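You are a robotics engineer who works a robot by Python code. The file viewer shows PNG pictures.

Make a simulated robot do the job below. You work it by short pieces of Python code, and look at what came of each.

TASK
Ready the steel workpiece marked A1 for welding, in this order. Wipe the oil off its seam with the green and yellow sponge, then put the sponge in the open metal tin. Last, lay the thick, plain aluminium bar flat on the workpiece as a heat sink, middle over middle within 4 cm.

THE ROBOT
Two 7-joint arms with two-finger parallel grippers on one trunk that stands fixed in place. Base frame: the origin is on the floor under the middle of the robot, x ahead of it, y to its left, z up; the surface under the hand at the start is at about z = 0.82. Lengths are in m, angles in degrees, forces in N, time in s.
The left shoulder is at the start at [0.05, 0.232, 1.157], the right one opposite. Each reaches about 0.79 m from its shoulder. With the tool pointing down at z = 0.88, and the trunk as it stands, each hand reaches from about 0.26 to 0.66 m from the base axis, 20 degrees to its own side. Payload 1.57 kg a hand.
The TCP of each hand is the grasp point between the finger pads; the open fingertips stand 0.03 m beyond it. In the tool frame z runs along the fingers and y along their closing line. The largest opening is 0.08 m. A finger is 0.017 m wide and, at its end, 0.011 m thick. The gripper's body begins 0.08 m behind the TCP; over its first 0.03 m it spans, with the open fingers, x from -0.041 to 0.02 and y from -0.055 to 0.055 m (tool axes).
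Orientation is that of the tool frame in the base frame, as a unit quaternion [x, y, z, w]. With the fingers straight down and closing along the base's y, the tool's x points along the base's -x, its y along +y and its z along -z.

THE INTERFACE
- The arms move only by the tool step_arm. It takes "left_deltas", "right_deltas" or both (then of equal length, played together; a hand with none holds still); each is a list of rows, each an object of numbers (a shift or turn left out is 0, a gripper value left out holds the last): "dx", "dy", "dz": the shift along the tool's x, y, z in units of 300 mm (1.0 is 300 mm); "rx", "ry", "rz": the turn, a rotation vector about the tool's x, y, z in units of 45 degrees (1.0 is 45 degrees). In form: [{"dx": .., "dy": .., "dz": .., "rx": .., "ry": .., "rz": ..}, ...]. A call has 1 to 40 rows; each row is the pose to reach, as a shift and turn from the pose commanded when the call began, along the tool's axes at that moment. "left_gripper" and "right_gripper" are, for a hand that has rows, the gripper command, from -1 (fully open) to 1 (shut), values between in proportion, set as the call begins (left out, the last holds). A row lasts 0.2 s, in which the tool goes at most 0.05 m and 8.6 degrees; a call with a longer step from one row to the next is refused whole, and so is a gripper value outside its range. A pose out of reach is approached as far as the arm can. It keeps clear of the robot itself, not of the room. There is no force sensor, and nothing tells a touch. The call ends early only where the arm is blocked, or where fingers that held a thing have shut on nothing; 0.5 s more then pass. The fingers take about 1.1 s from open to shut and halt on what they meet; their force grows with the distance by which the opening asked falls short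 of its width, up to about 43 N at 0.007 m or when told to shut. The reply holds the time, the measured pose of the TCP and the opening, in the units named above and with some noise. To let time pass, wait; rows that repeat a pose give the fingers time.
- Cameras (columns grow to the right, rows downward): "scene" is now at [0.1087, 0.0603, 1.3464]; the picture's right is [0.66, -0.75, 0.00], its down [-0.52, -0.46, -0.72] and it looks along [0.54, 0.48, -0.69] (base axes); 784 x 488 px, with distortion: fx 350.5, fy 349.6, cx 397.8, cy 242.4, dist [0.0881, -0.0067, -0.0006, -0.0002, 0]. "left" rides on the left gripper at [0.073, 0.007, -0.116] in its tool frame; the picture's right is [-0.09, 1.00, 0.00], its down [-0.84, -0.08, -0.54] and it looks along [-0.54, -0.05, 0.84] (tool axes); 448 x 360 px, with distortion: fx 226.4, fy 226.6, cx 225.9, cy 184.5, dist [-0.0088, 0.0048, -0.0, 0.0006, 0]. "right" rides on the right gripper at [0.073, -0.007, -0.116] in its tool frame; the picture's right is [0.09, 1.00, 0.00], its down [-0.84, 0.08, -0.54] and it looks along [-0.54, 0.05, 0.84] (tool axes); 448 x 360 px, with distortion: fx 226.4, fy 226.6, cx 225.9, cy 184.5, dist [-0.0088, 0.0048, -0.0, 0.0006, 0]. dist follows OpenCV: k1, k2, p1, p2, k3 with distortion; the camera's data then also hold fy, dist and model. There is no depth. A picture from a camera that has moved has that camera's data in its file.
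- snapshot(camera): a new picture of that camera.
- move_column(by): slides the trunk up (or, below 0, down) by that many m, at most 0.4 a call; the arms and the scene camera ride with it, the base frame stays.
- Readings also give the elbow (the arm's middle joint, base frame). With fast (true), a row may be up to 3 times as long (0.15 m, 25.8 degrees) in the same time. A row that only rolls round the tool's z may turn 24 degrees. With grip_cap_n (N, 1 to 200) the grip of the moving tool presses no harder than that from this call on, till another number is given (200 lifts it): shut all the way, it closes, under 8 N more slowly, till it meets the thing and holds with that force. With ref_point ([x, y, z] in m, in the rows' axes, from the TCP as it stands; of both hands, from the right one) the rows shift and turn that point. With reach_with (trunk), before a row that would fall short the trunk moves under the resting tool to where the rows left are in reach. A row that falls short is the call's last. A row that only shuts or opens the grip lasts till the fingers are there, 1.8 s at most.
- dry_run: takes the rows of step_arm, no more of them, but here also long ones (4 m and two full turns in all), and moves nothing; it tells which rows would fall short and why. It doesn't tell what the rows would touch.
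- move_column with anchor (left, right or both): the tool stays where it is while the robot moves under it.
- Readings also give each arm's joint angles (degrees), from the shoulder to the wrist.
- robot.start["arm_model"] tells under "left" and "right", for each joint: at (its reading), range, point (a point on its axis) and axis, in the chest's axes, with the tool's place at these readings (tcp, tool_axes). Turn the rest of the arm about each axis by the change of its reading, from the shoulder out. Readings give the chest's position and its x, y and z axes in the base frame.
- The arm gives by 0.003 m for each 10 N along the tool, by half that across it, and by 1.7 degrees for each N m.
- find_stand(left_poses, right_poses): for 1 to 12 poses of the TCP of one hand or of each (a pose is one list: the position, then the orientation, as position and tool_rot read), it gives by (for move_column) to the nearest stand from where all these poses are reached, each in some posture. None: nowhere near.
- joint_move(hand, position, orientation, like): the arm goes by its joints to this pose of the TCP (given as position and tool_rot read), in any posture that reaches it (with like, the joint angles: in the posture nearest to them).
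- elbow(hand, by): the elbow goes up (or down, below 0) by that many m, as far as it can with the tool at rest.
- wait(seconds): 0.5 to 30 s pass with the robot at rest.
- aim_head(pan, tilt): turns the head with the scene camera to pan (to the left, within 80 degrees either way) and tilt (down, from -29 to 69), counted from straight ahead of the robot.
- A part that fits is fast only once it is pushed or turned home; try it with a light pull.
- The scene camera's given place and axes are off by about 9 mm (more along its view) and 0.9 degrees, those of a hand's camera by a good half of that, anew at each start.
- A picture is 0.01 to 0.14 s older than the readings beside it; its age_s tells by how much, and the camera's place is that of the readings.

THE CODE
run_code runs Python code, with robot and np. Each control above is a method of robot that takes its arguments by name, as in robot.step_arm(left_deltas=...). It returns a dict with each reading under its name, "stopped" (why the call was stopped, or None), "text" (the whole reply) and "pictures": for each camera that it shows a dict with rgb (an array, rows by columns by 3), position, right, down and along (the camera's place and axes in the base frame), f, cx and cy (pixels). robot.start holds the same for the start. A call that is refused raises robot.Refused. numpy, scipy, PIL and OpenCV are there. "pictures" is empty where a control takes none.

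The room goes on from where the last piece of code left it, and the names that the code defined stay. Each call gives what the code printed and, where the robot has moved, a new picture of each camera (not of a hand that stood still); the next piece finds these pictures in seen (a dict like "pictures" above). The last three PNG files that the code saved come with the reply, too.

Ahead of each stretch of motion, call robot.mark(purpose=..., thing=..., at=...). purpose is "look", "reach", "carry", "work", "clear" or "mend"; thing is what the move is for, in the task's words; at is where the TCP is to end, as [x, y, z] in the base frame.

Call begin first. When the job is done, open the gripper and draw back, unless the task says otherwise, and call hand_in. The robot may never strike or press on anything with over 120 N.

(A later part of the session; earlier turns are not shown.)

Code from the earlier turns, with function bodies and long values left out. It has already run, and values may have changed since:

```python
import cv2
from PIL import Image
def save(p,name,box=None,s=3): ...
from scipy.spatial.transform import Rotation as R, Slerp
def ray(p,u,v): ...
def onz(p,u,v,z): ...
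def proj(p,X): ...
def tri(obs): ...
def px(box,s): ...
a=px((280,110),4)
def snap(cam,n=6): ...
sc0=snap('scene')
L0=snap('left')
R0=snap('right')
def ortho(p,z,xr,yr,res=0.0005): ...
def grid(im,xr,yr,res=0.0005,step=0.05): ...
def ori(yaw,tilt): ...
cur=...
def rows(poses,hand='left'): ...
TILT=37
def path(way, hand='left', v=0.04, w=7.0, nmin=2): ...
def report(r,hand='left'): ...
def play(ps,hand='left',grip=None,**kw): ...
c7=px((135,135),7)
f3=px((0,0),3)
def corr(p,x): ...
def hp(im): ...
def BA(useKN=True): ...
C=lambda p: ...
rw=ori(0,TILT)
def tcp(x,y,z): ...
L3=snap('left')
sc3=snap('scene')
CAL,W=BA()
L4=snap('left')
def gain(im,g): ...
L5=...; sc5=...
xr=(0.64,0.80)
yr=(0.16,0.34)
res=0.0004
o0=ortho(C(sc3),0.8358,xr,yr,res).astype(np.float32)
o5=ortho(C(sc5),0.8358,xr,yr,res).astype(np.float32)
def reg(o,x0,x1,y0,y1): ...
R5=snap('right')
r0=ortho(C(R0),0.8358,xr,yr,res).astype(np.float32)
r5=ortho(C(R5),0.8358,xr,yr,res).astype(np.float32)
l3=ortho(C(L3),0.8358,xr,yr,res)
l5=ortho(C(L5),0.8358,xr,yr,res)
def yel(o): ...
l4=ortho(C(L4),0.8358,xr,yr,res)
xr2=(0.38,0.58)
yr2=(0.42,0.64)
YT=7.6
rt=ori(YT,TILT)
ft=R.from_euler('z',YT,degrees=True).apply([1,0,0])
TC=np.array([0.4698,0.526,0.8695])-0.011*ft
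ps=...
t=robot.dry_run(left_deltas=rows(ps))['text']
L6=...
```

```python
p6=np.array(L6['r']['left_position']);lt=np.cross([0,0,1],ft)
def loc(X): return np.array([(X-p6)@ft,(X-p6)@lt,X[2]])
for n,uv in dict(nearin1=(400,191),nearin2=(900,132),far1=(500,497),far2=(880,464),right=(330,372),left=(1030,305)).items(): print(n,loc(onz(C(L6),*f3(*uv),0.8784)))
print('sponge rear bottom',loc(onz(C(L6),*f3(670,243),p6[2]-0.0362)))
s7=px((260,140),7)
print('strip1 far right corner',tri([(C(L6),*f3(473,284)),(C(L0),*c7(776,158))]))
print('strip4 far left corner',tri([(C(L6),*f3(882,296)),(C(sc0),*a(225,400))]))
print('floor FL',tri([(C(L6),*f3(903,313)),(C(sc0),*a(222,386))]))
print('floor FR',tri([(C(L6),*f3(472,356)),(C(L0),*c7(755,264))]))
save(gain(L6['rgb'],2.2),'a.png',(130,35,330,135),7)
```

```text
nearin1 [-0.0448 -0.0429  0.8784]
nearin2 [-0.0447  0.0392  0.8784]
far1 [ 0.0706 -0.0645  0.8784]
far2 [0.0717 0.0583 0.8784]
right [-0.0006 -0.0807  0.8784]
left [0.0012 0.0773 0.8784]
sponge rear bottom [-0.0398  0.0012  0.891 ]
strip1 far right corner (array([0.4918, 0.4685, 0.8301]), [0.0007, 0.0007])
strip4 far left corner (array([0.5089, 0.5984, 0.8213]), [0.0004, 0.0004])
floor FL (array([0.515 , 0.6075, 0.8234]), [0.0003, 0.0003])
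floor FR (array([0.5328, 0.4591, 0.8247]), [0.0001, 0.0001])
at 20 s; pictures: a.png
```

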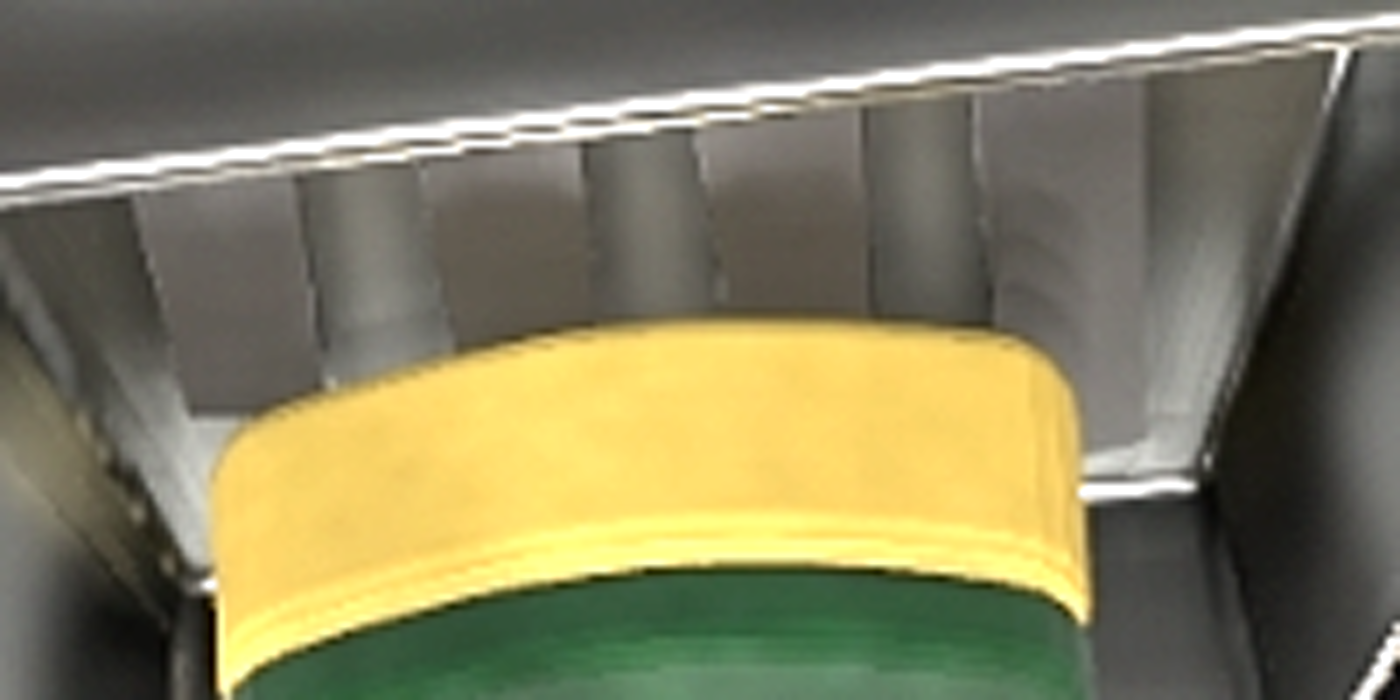

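```python
TC2=np.array([TC[0],TC[1],0.866])+0.0015*ft
robot.mark(purpose='carry',thing='green and yellow sponge',at=TC2.tolist())
r=play(path([(TC2+[0,0,0.045],rt),(TC2,rt)],v=0.016))
robot.mark(purpose='clear',thing='green and yellow sponge',at=(TC2+[-0.005,0,0.07]).tolist())
r=play([cur['left']],grip=-1)
L7=snap('left');sc7=snap('scene');L7['r']=r
save(gain(L7['rgb'],1.4),'a.png',None,3);save(sc7,'c.png',(260,140,420,280),7)
print(W['barNL'],W['barFL'],W['barFR'],W['barNR'])
BC=np.mean([W[k] for k in ('barNL','barFL','barFR','barNR')],0);d=(W['barFR']+W['barNR']-W['barFL']-W['barNL'])/2
YB=np.degrees(np.arctan2(d[1],d[0]));print(BC,np.linalg.norm(d),YB)
```

```text
t 21.8 stopped None pos [0.4601 0.5252 0.8675] err mm [-0.3  0.5  1.5] rot err [ 0.19 -0.26 -0.17] width 0.04
  joints [20.5, 88.6, -43.1, 96.7, 68.1, -32.8, 27.5] elbow [0.0732, 0.5255, 1.1431] chest [0.0002, -0.0007, 1.1569]
t 22.5 stopped None pos [0.4592 0.5256 0.8652] err mm [-1.2  0.9 -0.8] rot err [ 0.19 -0.26 -0.17] width 0.0797
  joints [20.4, 88.5, -43.2, 96.5, 67.9, -32.8, 27.6] elbow [0.0706, 0.5272, 1.1428] chest [0.0002, -0.0007, 1.1569]
[0.437  0.1999 0.8377] [0.4608 0.2148 0.8377] [0.5254 0.1145 0.8377] [0.5011 0.0998 0.8377]
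[0.4811 0.1572 0.8377] 0.11911578183389168 -57.27107151344308
at 23 s; pictures: scene, left, a.png, c.png
```

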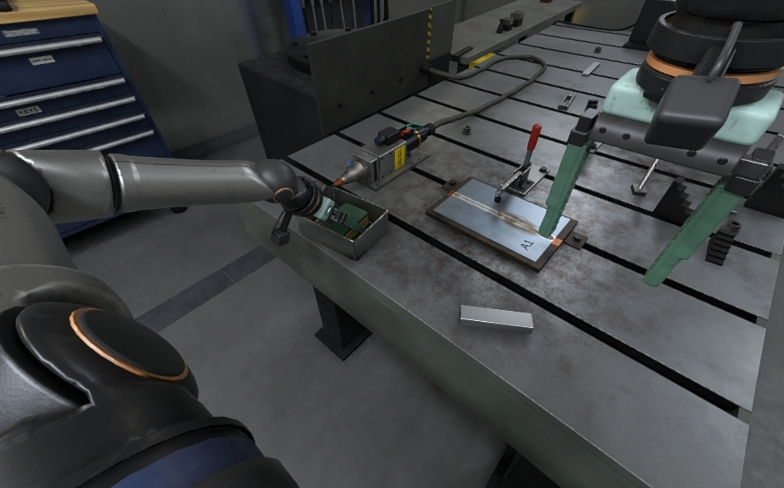

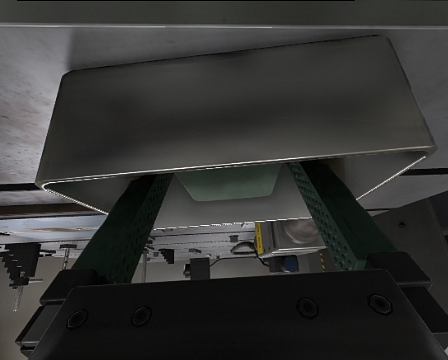

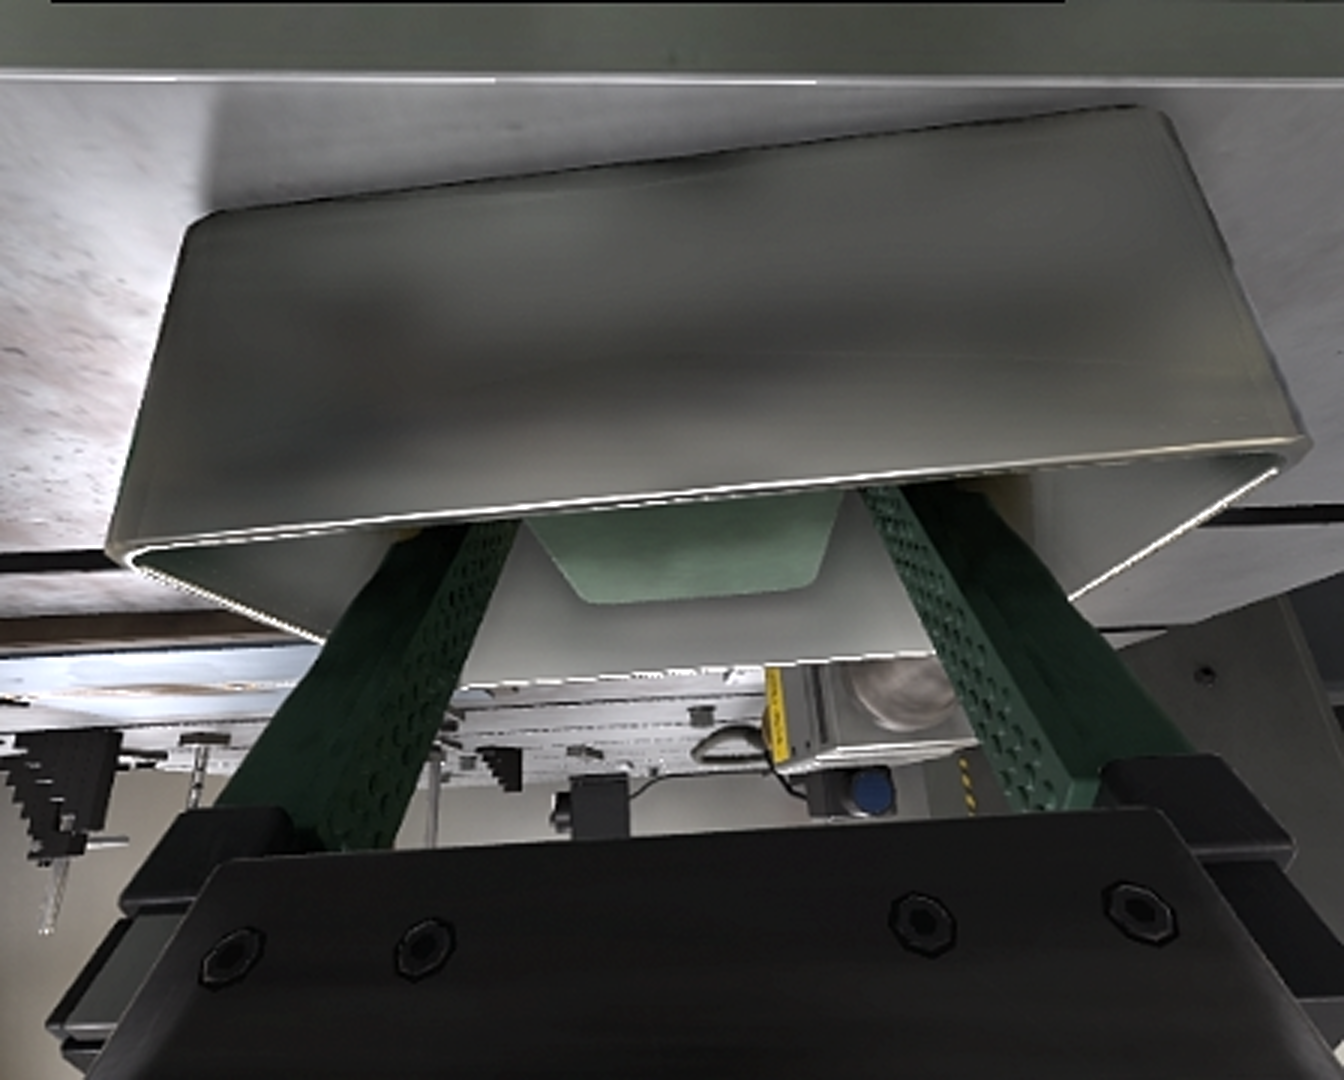

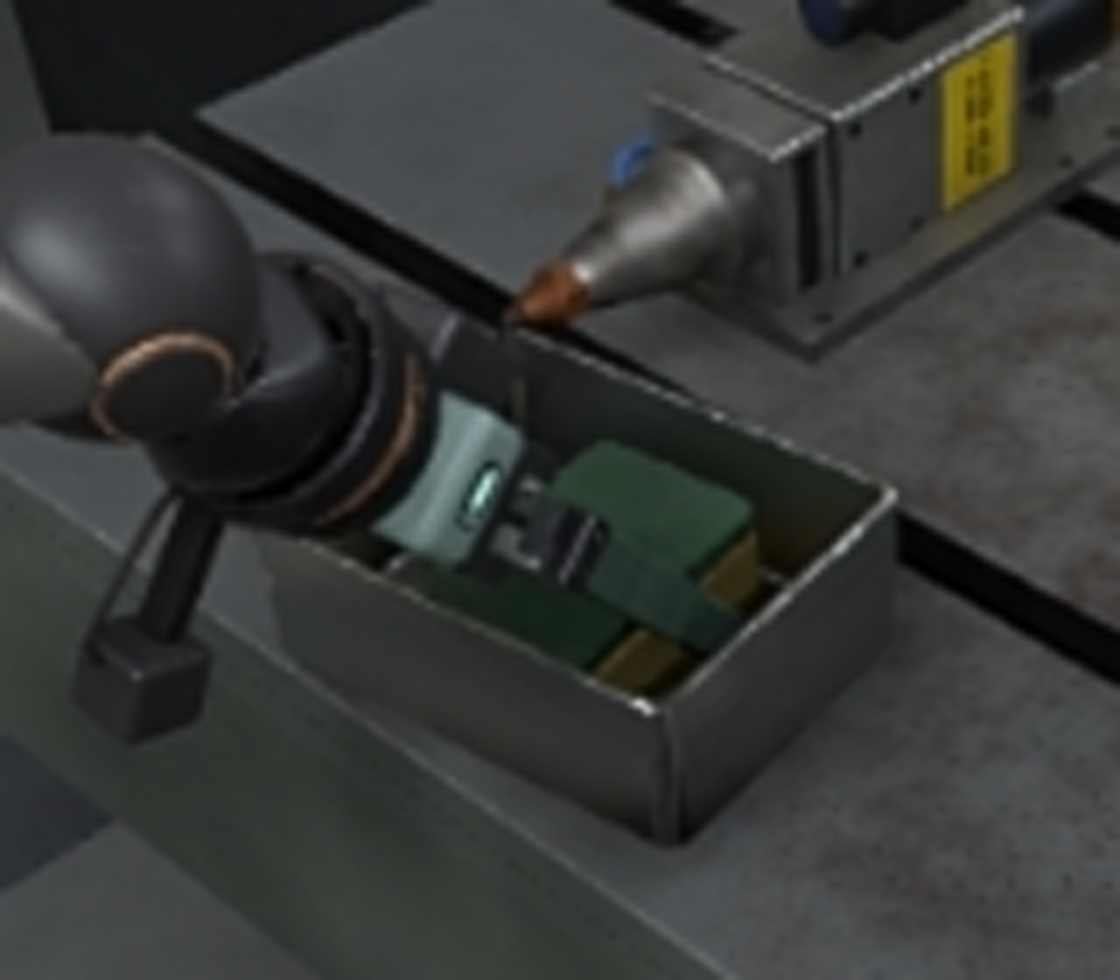

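```python
r=play(path([(TC2+[-0.005,0,0.066],rt)],v=0.03))
rb=ori(YB,TILT);fb=R.from_euler('z',YB,degrees=True).apply([1,0,0])
GB=np.array([BC[0],BC[1],0.8524])-0.012*fb
preb=GB-0.02*fb+[0,0,0.045]
ps=path([(np.array([0.455,0.40,0.945]),ori(-15,TILT)),(preb-0.025*fb+[0,0,0.025],ori(YB+3,TILT)),(preb,rb)],v=0.04)
t=robot.dry_run(left_deltas=rows(ps+[(GB,rb)]))['text'];print(t,len(ps))
if t.startswith('every'):
    robot.mark(purpose='reach',thing='thick, plain aluminium bar',at=GB.tolist())
    r=play(ps,grip=-0.4)
    L8=snap('left');sc8=snap('scene');L8['r']=r
    im=cv2.resize(L8['rgb'],None,fx=3,fy=3,interpolation=cv2.INTER_CUBIC)
    for k in ('barNL','barFL','barFR','barNR'):
        u,v=proj(C(L8),W[k])[0];cv2.circle(im,(int(u*3+1),int(v*3+1)),3,(255,0,0),-1)
    Image.fromarray(im).save('a.png');save(sc8,'b.png',(280,110,620,350),4)
```

```text
t 23.6 stopped None pos [0.455  0.5234 0.9324] err mm [-0.4 -1.3  0.4] rot err [ 0.19 -0.26 -0.17] width 0.0797
  joints [23.3, 96.5, -39.7, 102.0, 77.0, -37.8, 24.8] elbow [0.0566, 0.5244, 1.1837] chest [0.0002, -0.0007, 1.1569]
every row is in reach 11
t 26.3 stopped None pos [0.4632 0.1846 0.8964] err mm [-0.6  0.4 -1. ] rot err [0.34 0.19 0.15] width 0.0557
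  joints [39.3, 55.4, -44.7, 111.0, 75.0, -63.6, -16.0] elbow [0.1729, 0.4666, 1.0264] chest [0.0002, -0.0007, 1.1564]
at 26 s; pictures: scene, left, a.png, b.png
```

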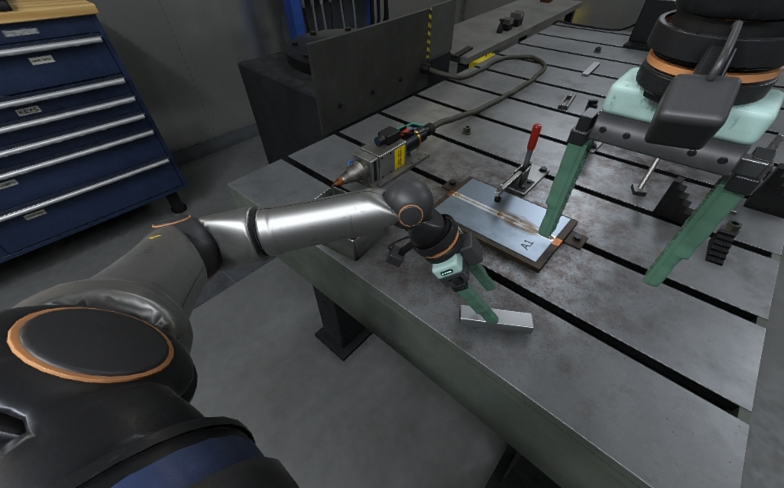

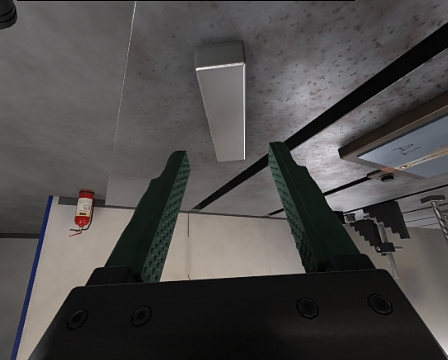

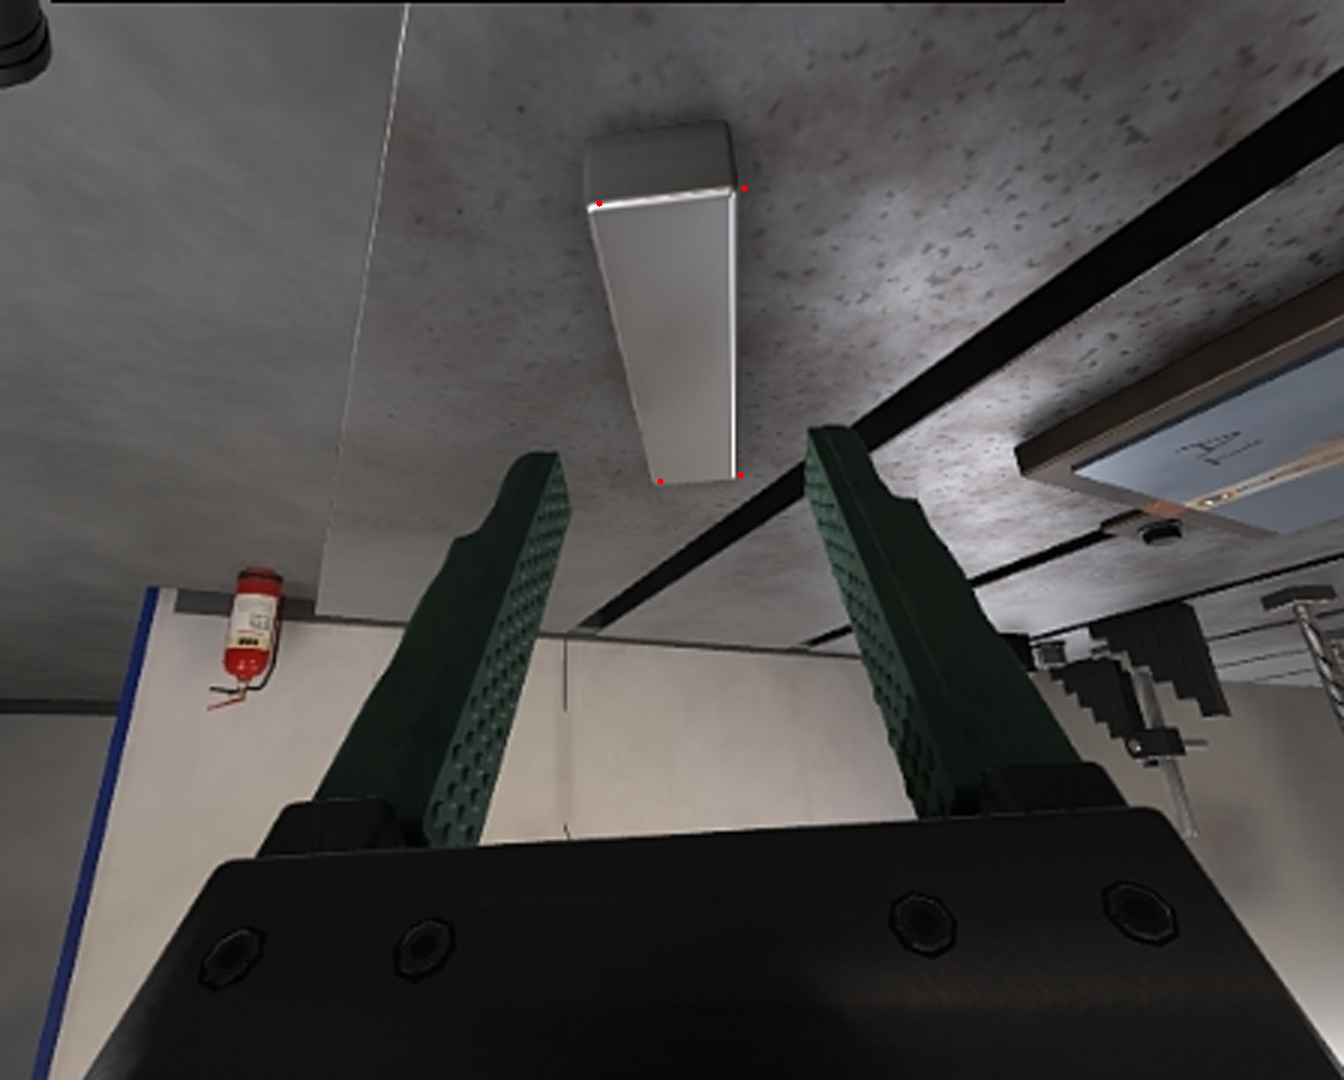

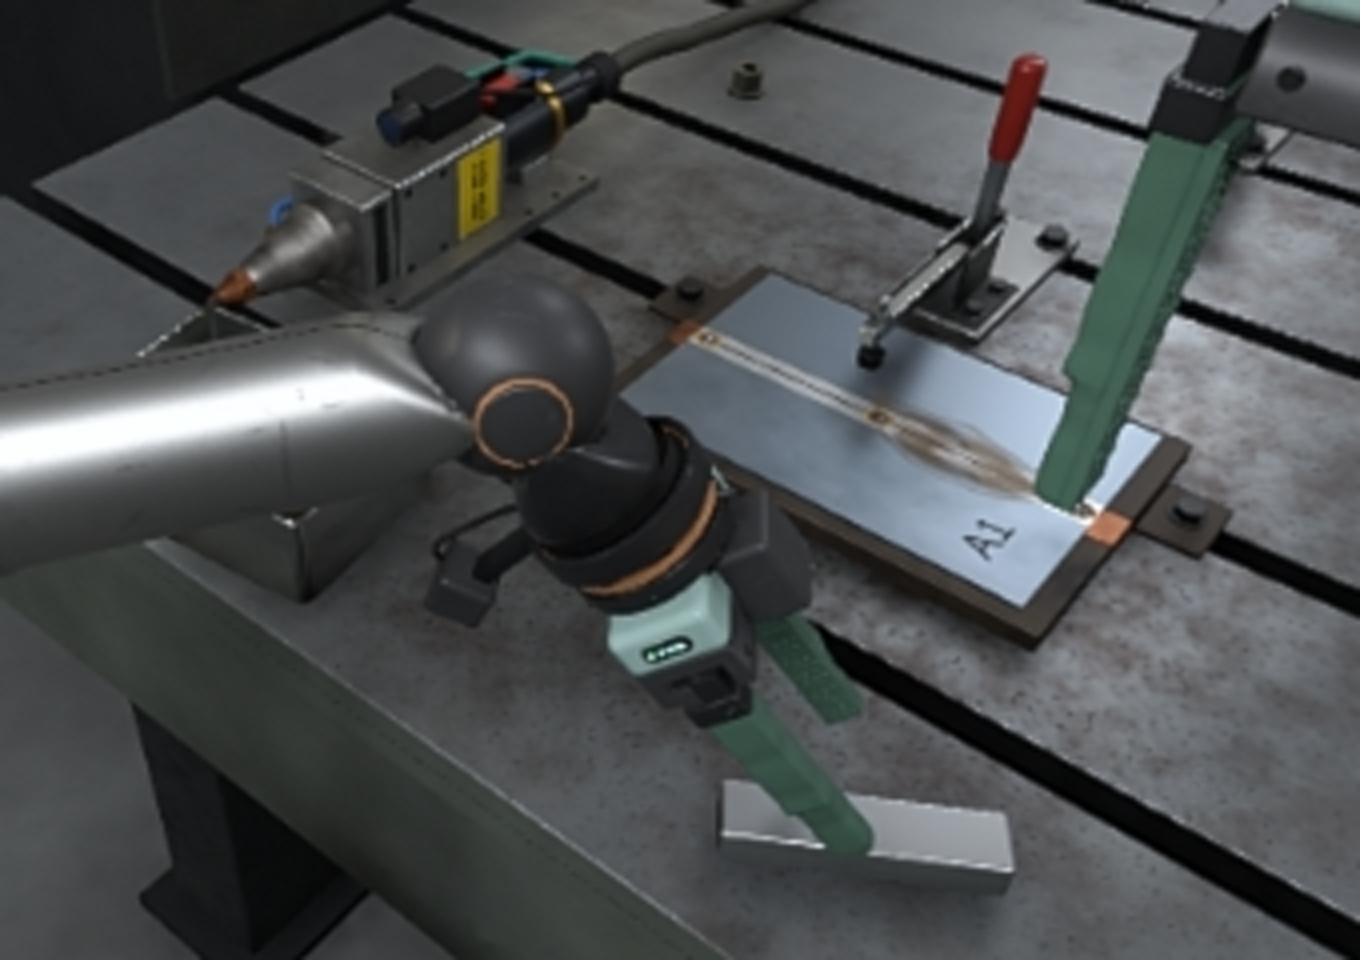

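```python
cs=np.array([onz(C(L8),*f3(*uv),0.838) for uv in [(587,208),(739,189),(738,479),(652,486)]])
BC2=cs.mean(0);d=(cs[2]+cs[3]-cs[0]-cs[1])/2;YB2=np.degrees(np.arctan2(d[1],d[0]));print(BC2,YB2,np.linalg.norm(d))
lb=np.cross([0,0,1],fb)
GB=np.array([BC[0],BC[1],0.8528])+((BC2-BC)@lb)*lb-0.0115*fb
robot.mark(purpose='reach',thing='thick, plain aluminium bar',at=GB.tolist())
r=play(path([(GB,rb)],v=0.018))
r=play([cur['left']],grip=1,grip_cap_n=35)
L9=snap('left');L9['r']=r
save(L9,'a.png',None,3)
```

```text
[0.4799 0.1554 0.838 ] -57.47372692519428 0.12088991558892605
t 27.4 stopped None pos [0.4733 0.1657 0.8519] err mm [ 0.1 -0.1 -0.9] rot err [0.34 0.19 0.15] width 0.0557
  joints [36.9, 50.2, -47.9, 105.8, 69.7, -59.7, -17.4] elbow [0.1803, 0.4501, 1.0075] chest [0.0002, -0.0007, 1.1564]
t 28.8 stopped None pos [0.4733 0.1657 0.852 ] err mm [ 0.1 -0.1 -0.8] rot err [0.34 0.19 0.15] width 0.0291
  joints [36.9, 50.2, -47.9, 105.8, 69.7, -59.7, -17.4] elbow [0.1803, 0.4501, 1.0075] chest [0.0002, -0.0007, 1.1564]
at 29 s; pictures: scene, left, a.png
```

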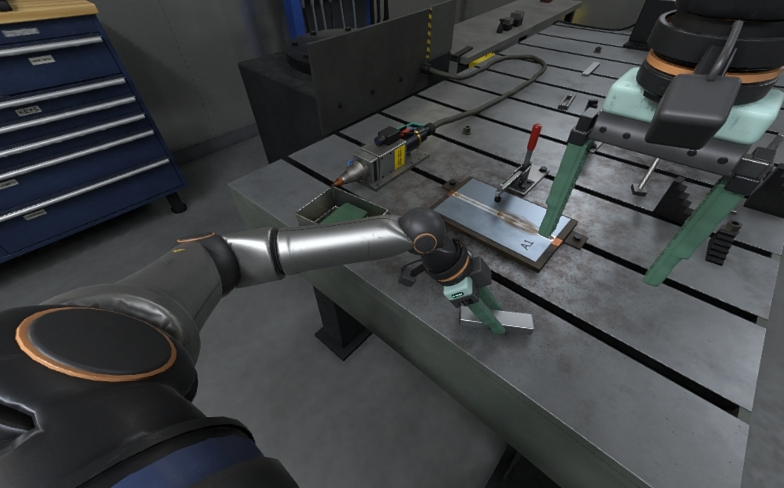

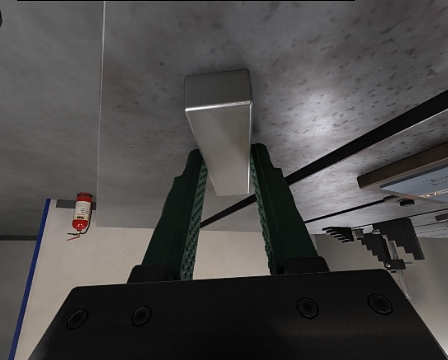

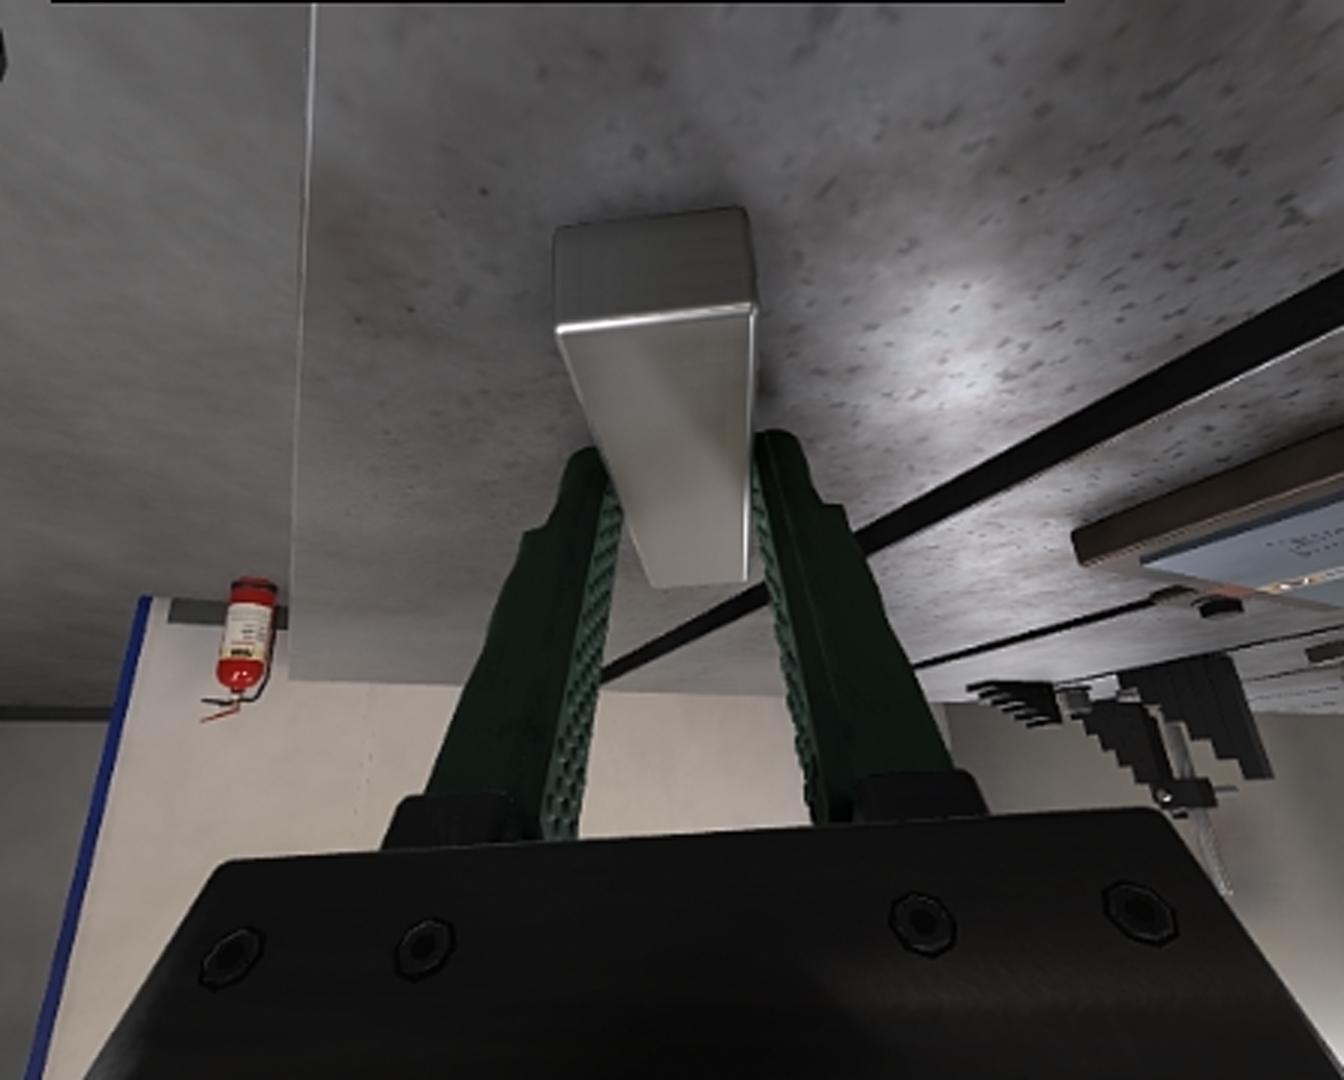

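```python
PB=np.array([0.716,0.2665,0.8692])
ps=path([(GB+[0.002,0.001,0.028],rb),(np.array([0.57,0.215,0.905]),ori(-28,TILT)),(np.array([0.68,0.26,0.903]),rw),(PB+[0,0,0.014],rw)],v=0.032)
ps+=[(PB+[0,0,z],rw) for z in (0.008,0.003,0.0005,0)]
t=robot.dry_run(left_deltas=rows(ps))['text'];print(t,len(ps))
if t.startswith('every'):
    robot.mark(purpose='carry',thing='thick, plain aluminium bar',at=PB.tolist())
    r=play(ps)
    L10=snap('left');sc10=snap('scene');L10['r']=r
    save(L10,'a.png',None,3);save(sc10,'b.png',(400,140,590,280),7)
```

```text
every row is in reach 16
t 32.3 stopped None pos [0.7153 0.2658 0.869 ] err mm [-0.7 -0.7 -0.2] rot err [0.11 0.02 0.04] width 0.0293
  joints [62.9, 19.1, -45.9, 42.8, 38.7, -56.0, 15.5] elbow [0.3087, 0.3135, 1.0402] chest [0.0002, -0.0007, 1.1565]
at 32 s; pictures: scene, left, a.png, b.png
```

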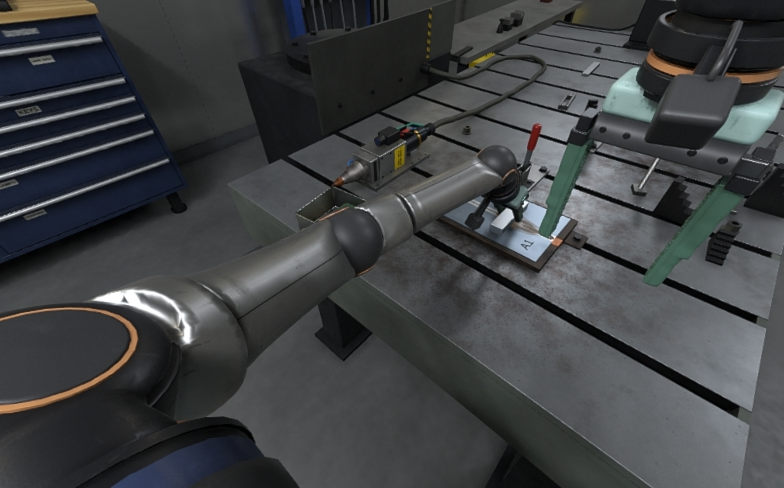

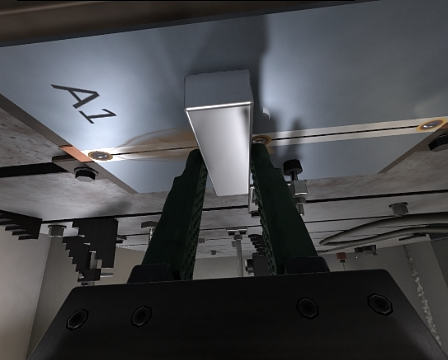

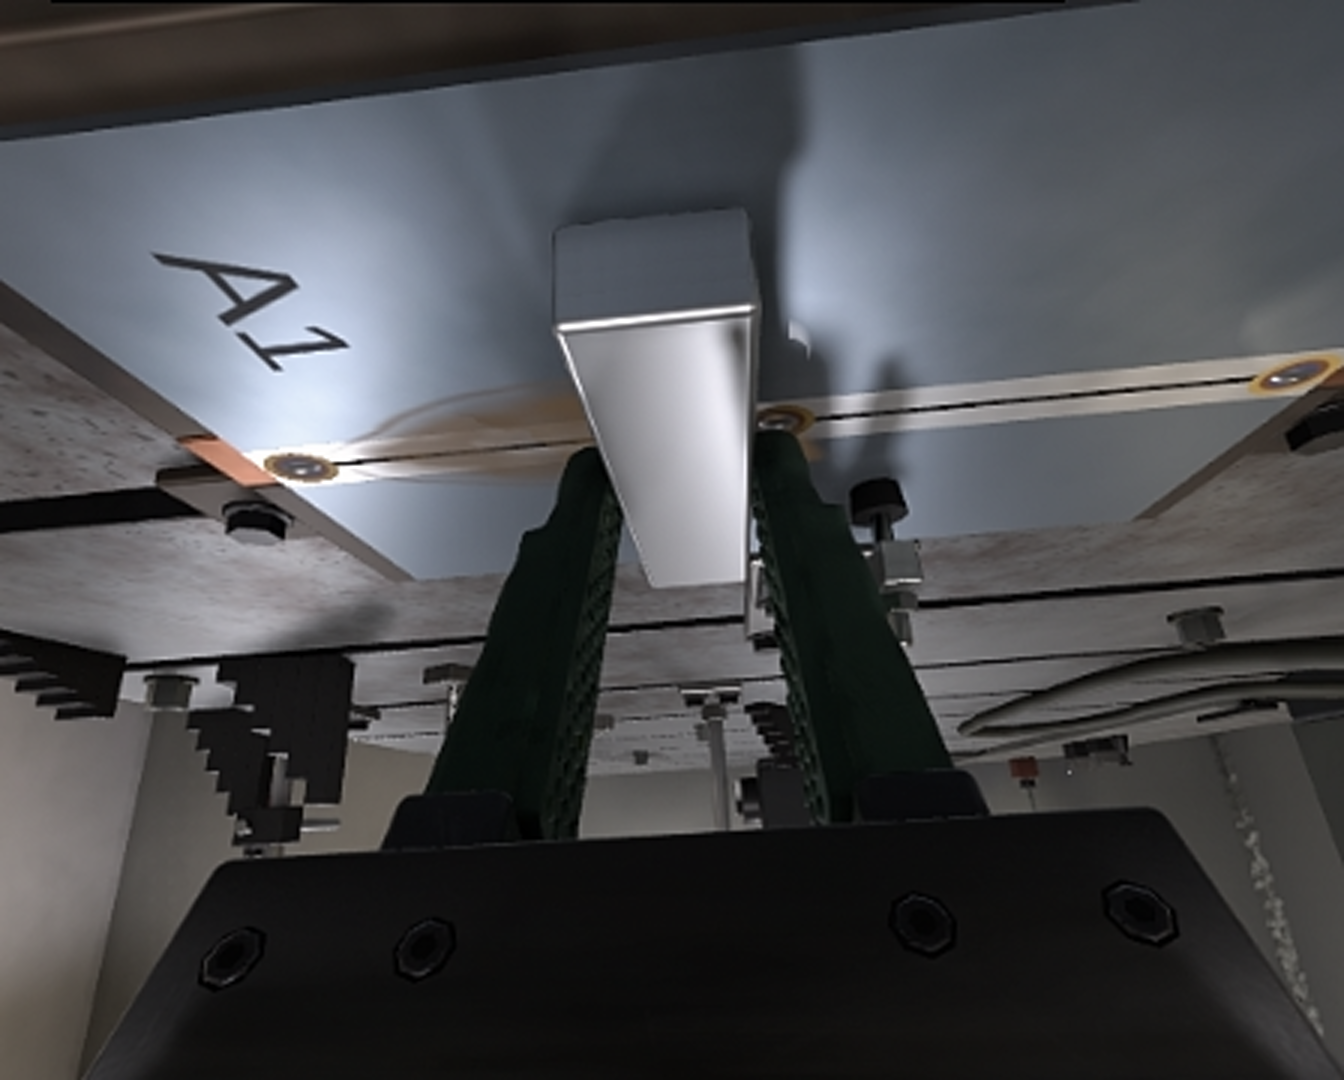

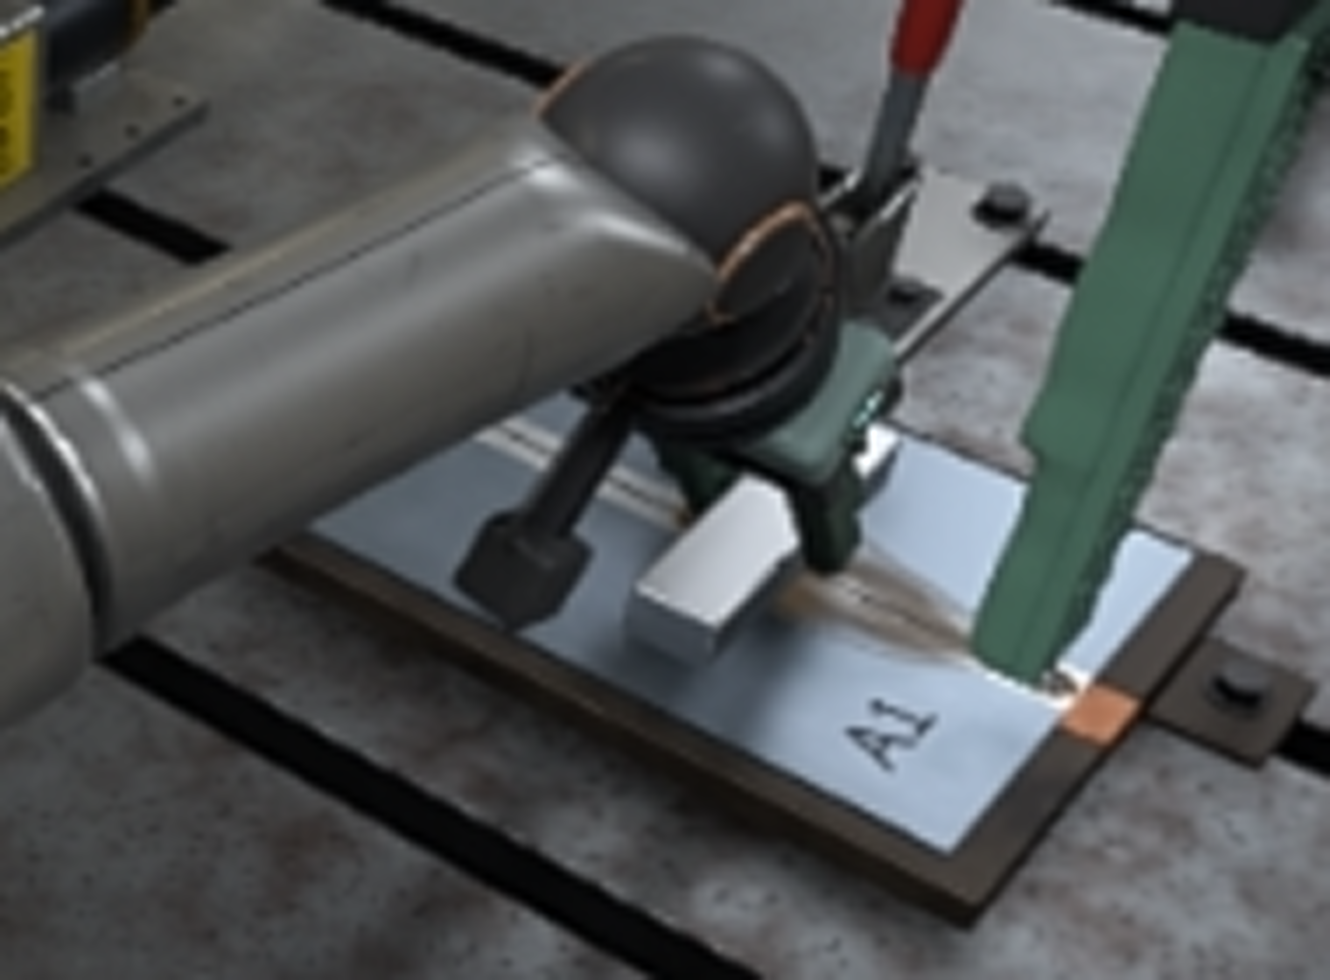

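```python
END=np.array([0.60,0.33,1.03])
robot.mark(purpose='clear',thing='thick, plain aluminium bar',at=END.tolist())
r=play([cur['left']],grip=-1)
ps=path([(PB+[-0.022,0,0.04],rw),(END,rw)],v=0.036)
t=robot.dry_run(left_deltas=rows(ps))['text'];print(t,len(ps))
if t.startswith('every'):
    r=play(ps)
    L11=snap('left');sc11=snap('scene');R11=snap('right')
    save(L11,'a.png',None,3);save(sc11,'b.png',(280,110,620,350),4);save(gain(R11['rgb'],1.5),'c.png',(200,70,448,340),4)
```

```text
t 33.3 stopped None pos [0.7157 0.2668 0.8688] err mm [-0.3  0.3 -0.4] rot err [0.18 0.28 0.18] width 0.0801
  joints [63.1, 18.9, -45.9, 42.3, 38.8, -56.1, 15.2] elbow [0.3066, 0.317, 1.0432] chest [0.0002, -0.0007, 1.1564]
every row is in reach 8
t 35.4 stopped None pos [0.5984 0.3304 1.0292] err mm [-1.6  0.4 -0.8] rot err [0.29 0.28 0.22] width 0.0801
  joints [60.7, 46.4, -37.5, 90.6, 50.5, -85.7, 25.3] elbow [0.2414, 0.4369, 1.0682] chest [0.0002, -0.0007, 1.1564]
at 35 s; pictures: scene, left, a.png, b.png, c.png
```

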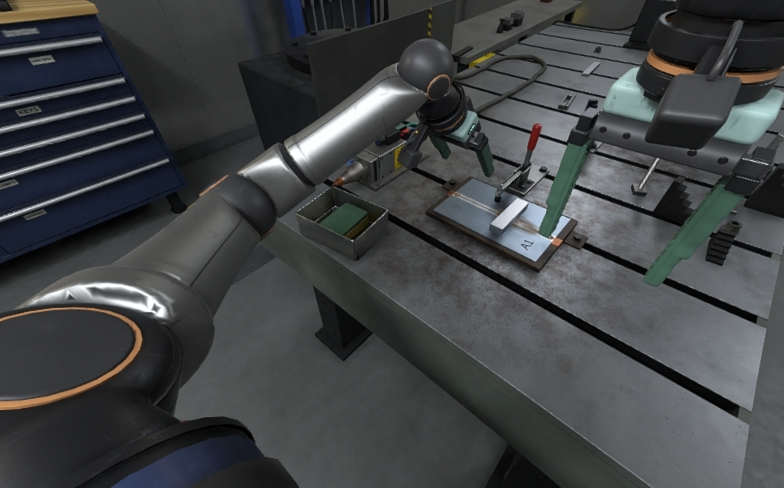

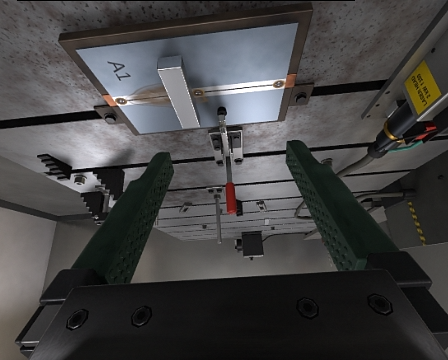

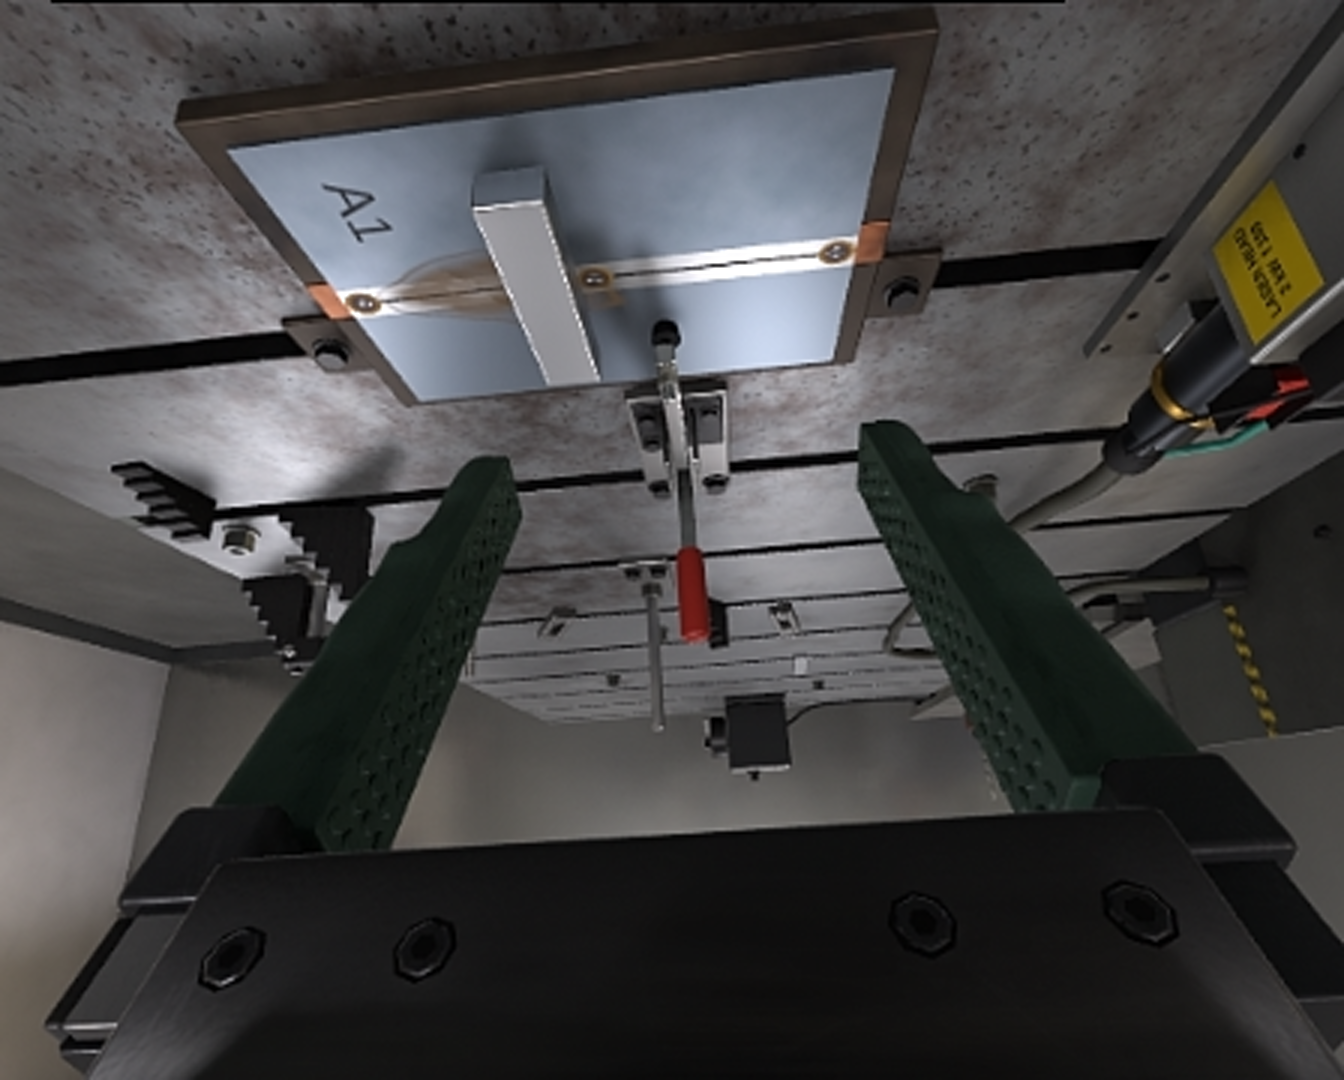

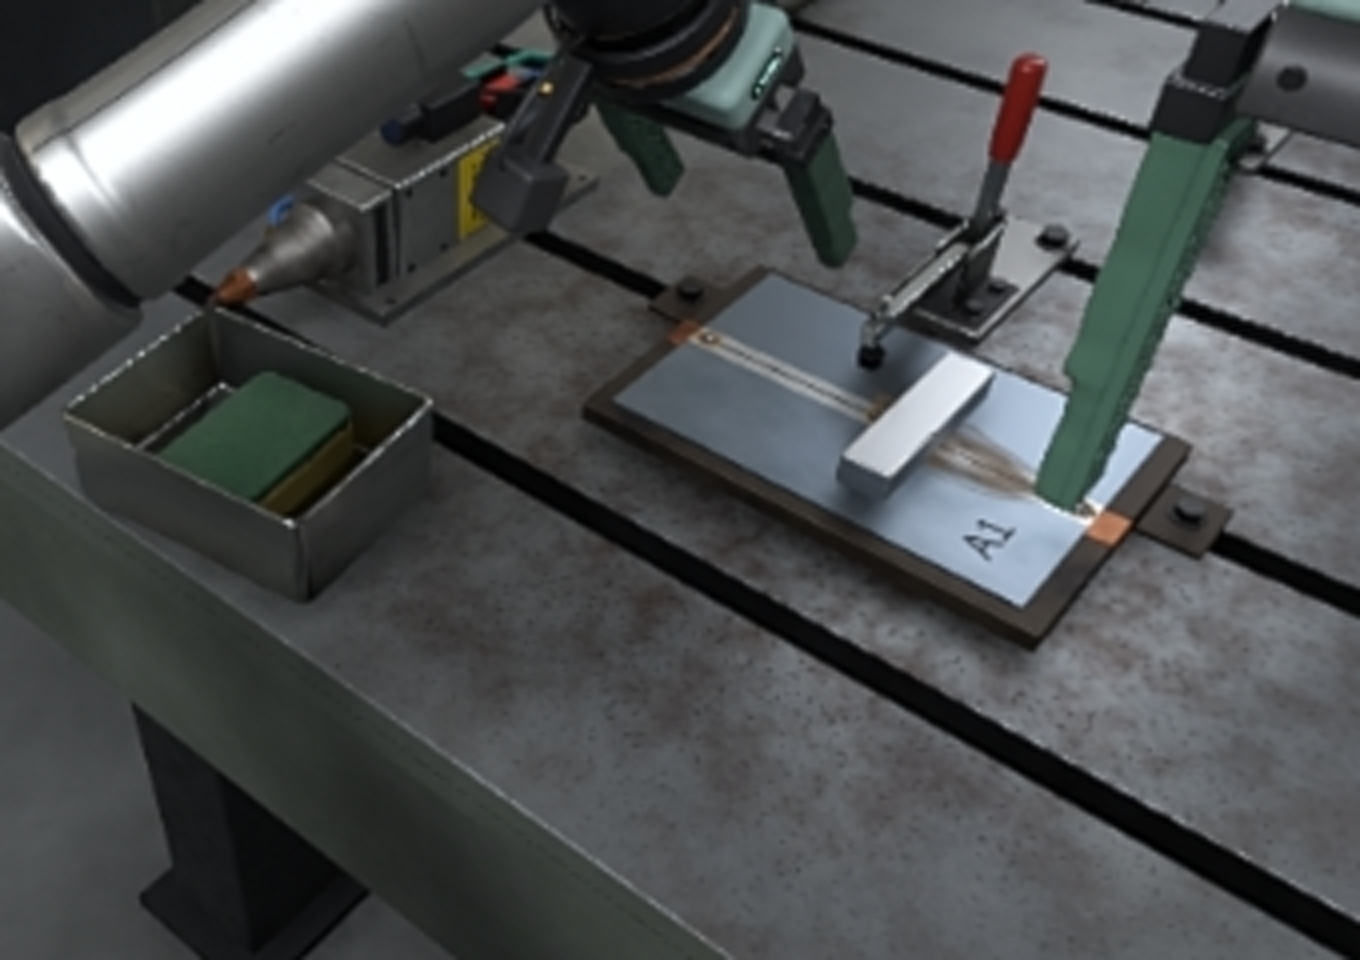

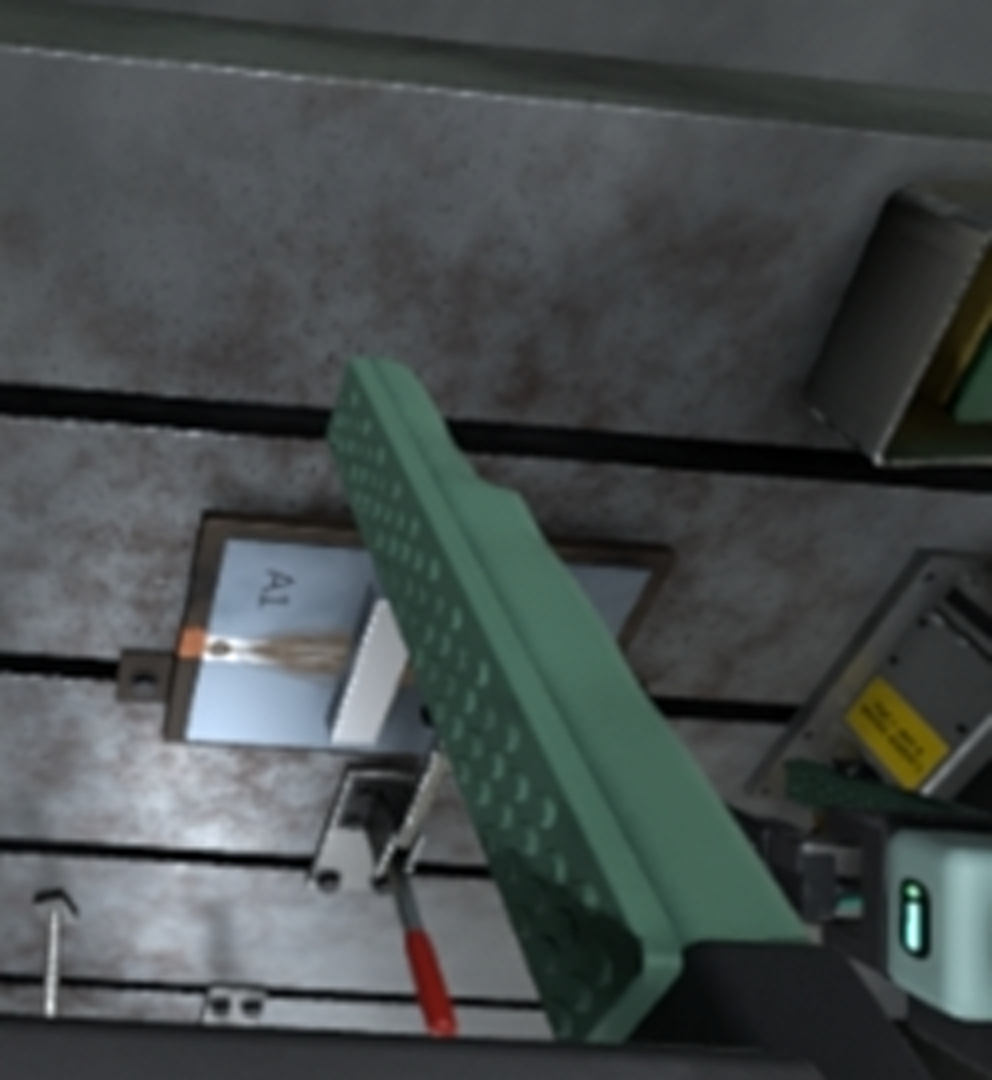

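```python
pc=np.mean([onz(C(L11),*f3(*uv),0.8358) for uv in [(228,150),(894,69),(833,360),(417,401)]],0)
bc=np.mean([onz(C(L11),*f3(*uv),0.855) for uv in [(473,208),(545,202),(599,381),(550,386)]],0)
print(pc,bc,np.linalg.norm((pc-bc)[:2]))
```

```text
[0.7312 0.2891 0.8358] [0.7278 0.2669 0.855 ] 0.022457459272796933
at 35 s; pictures: none, as the robot has not moved
```

Request:
hand_in()

```text
Handed in.
```

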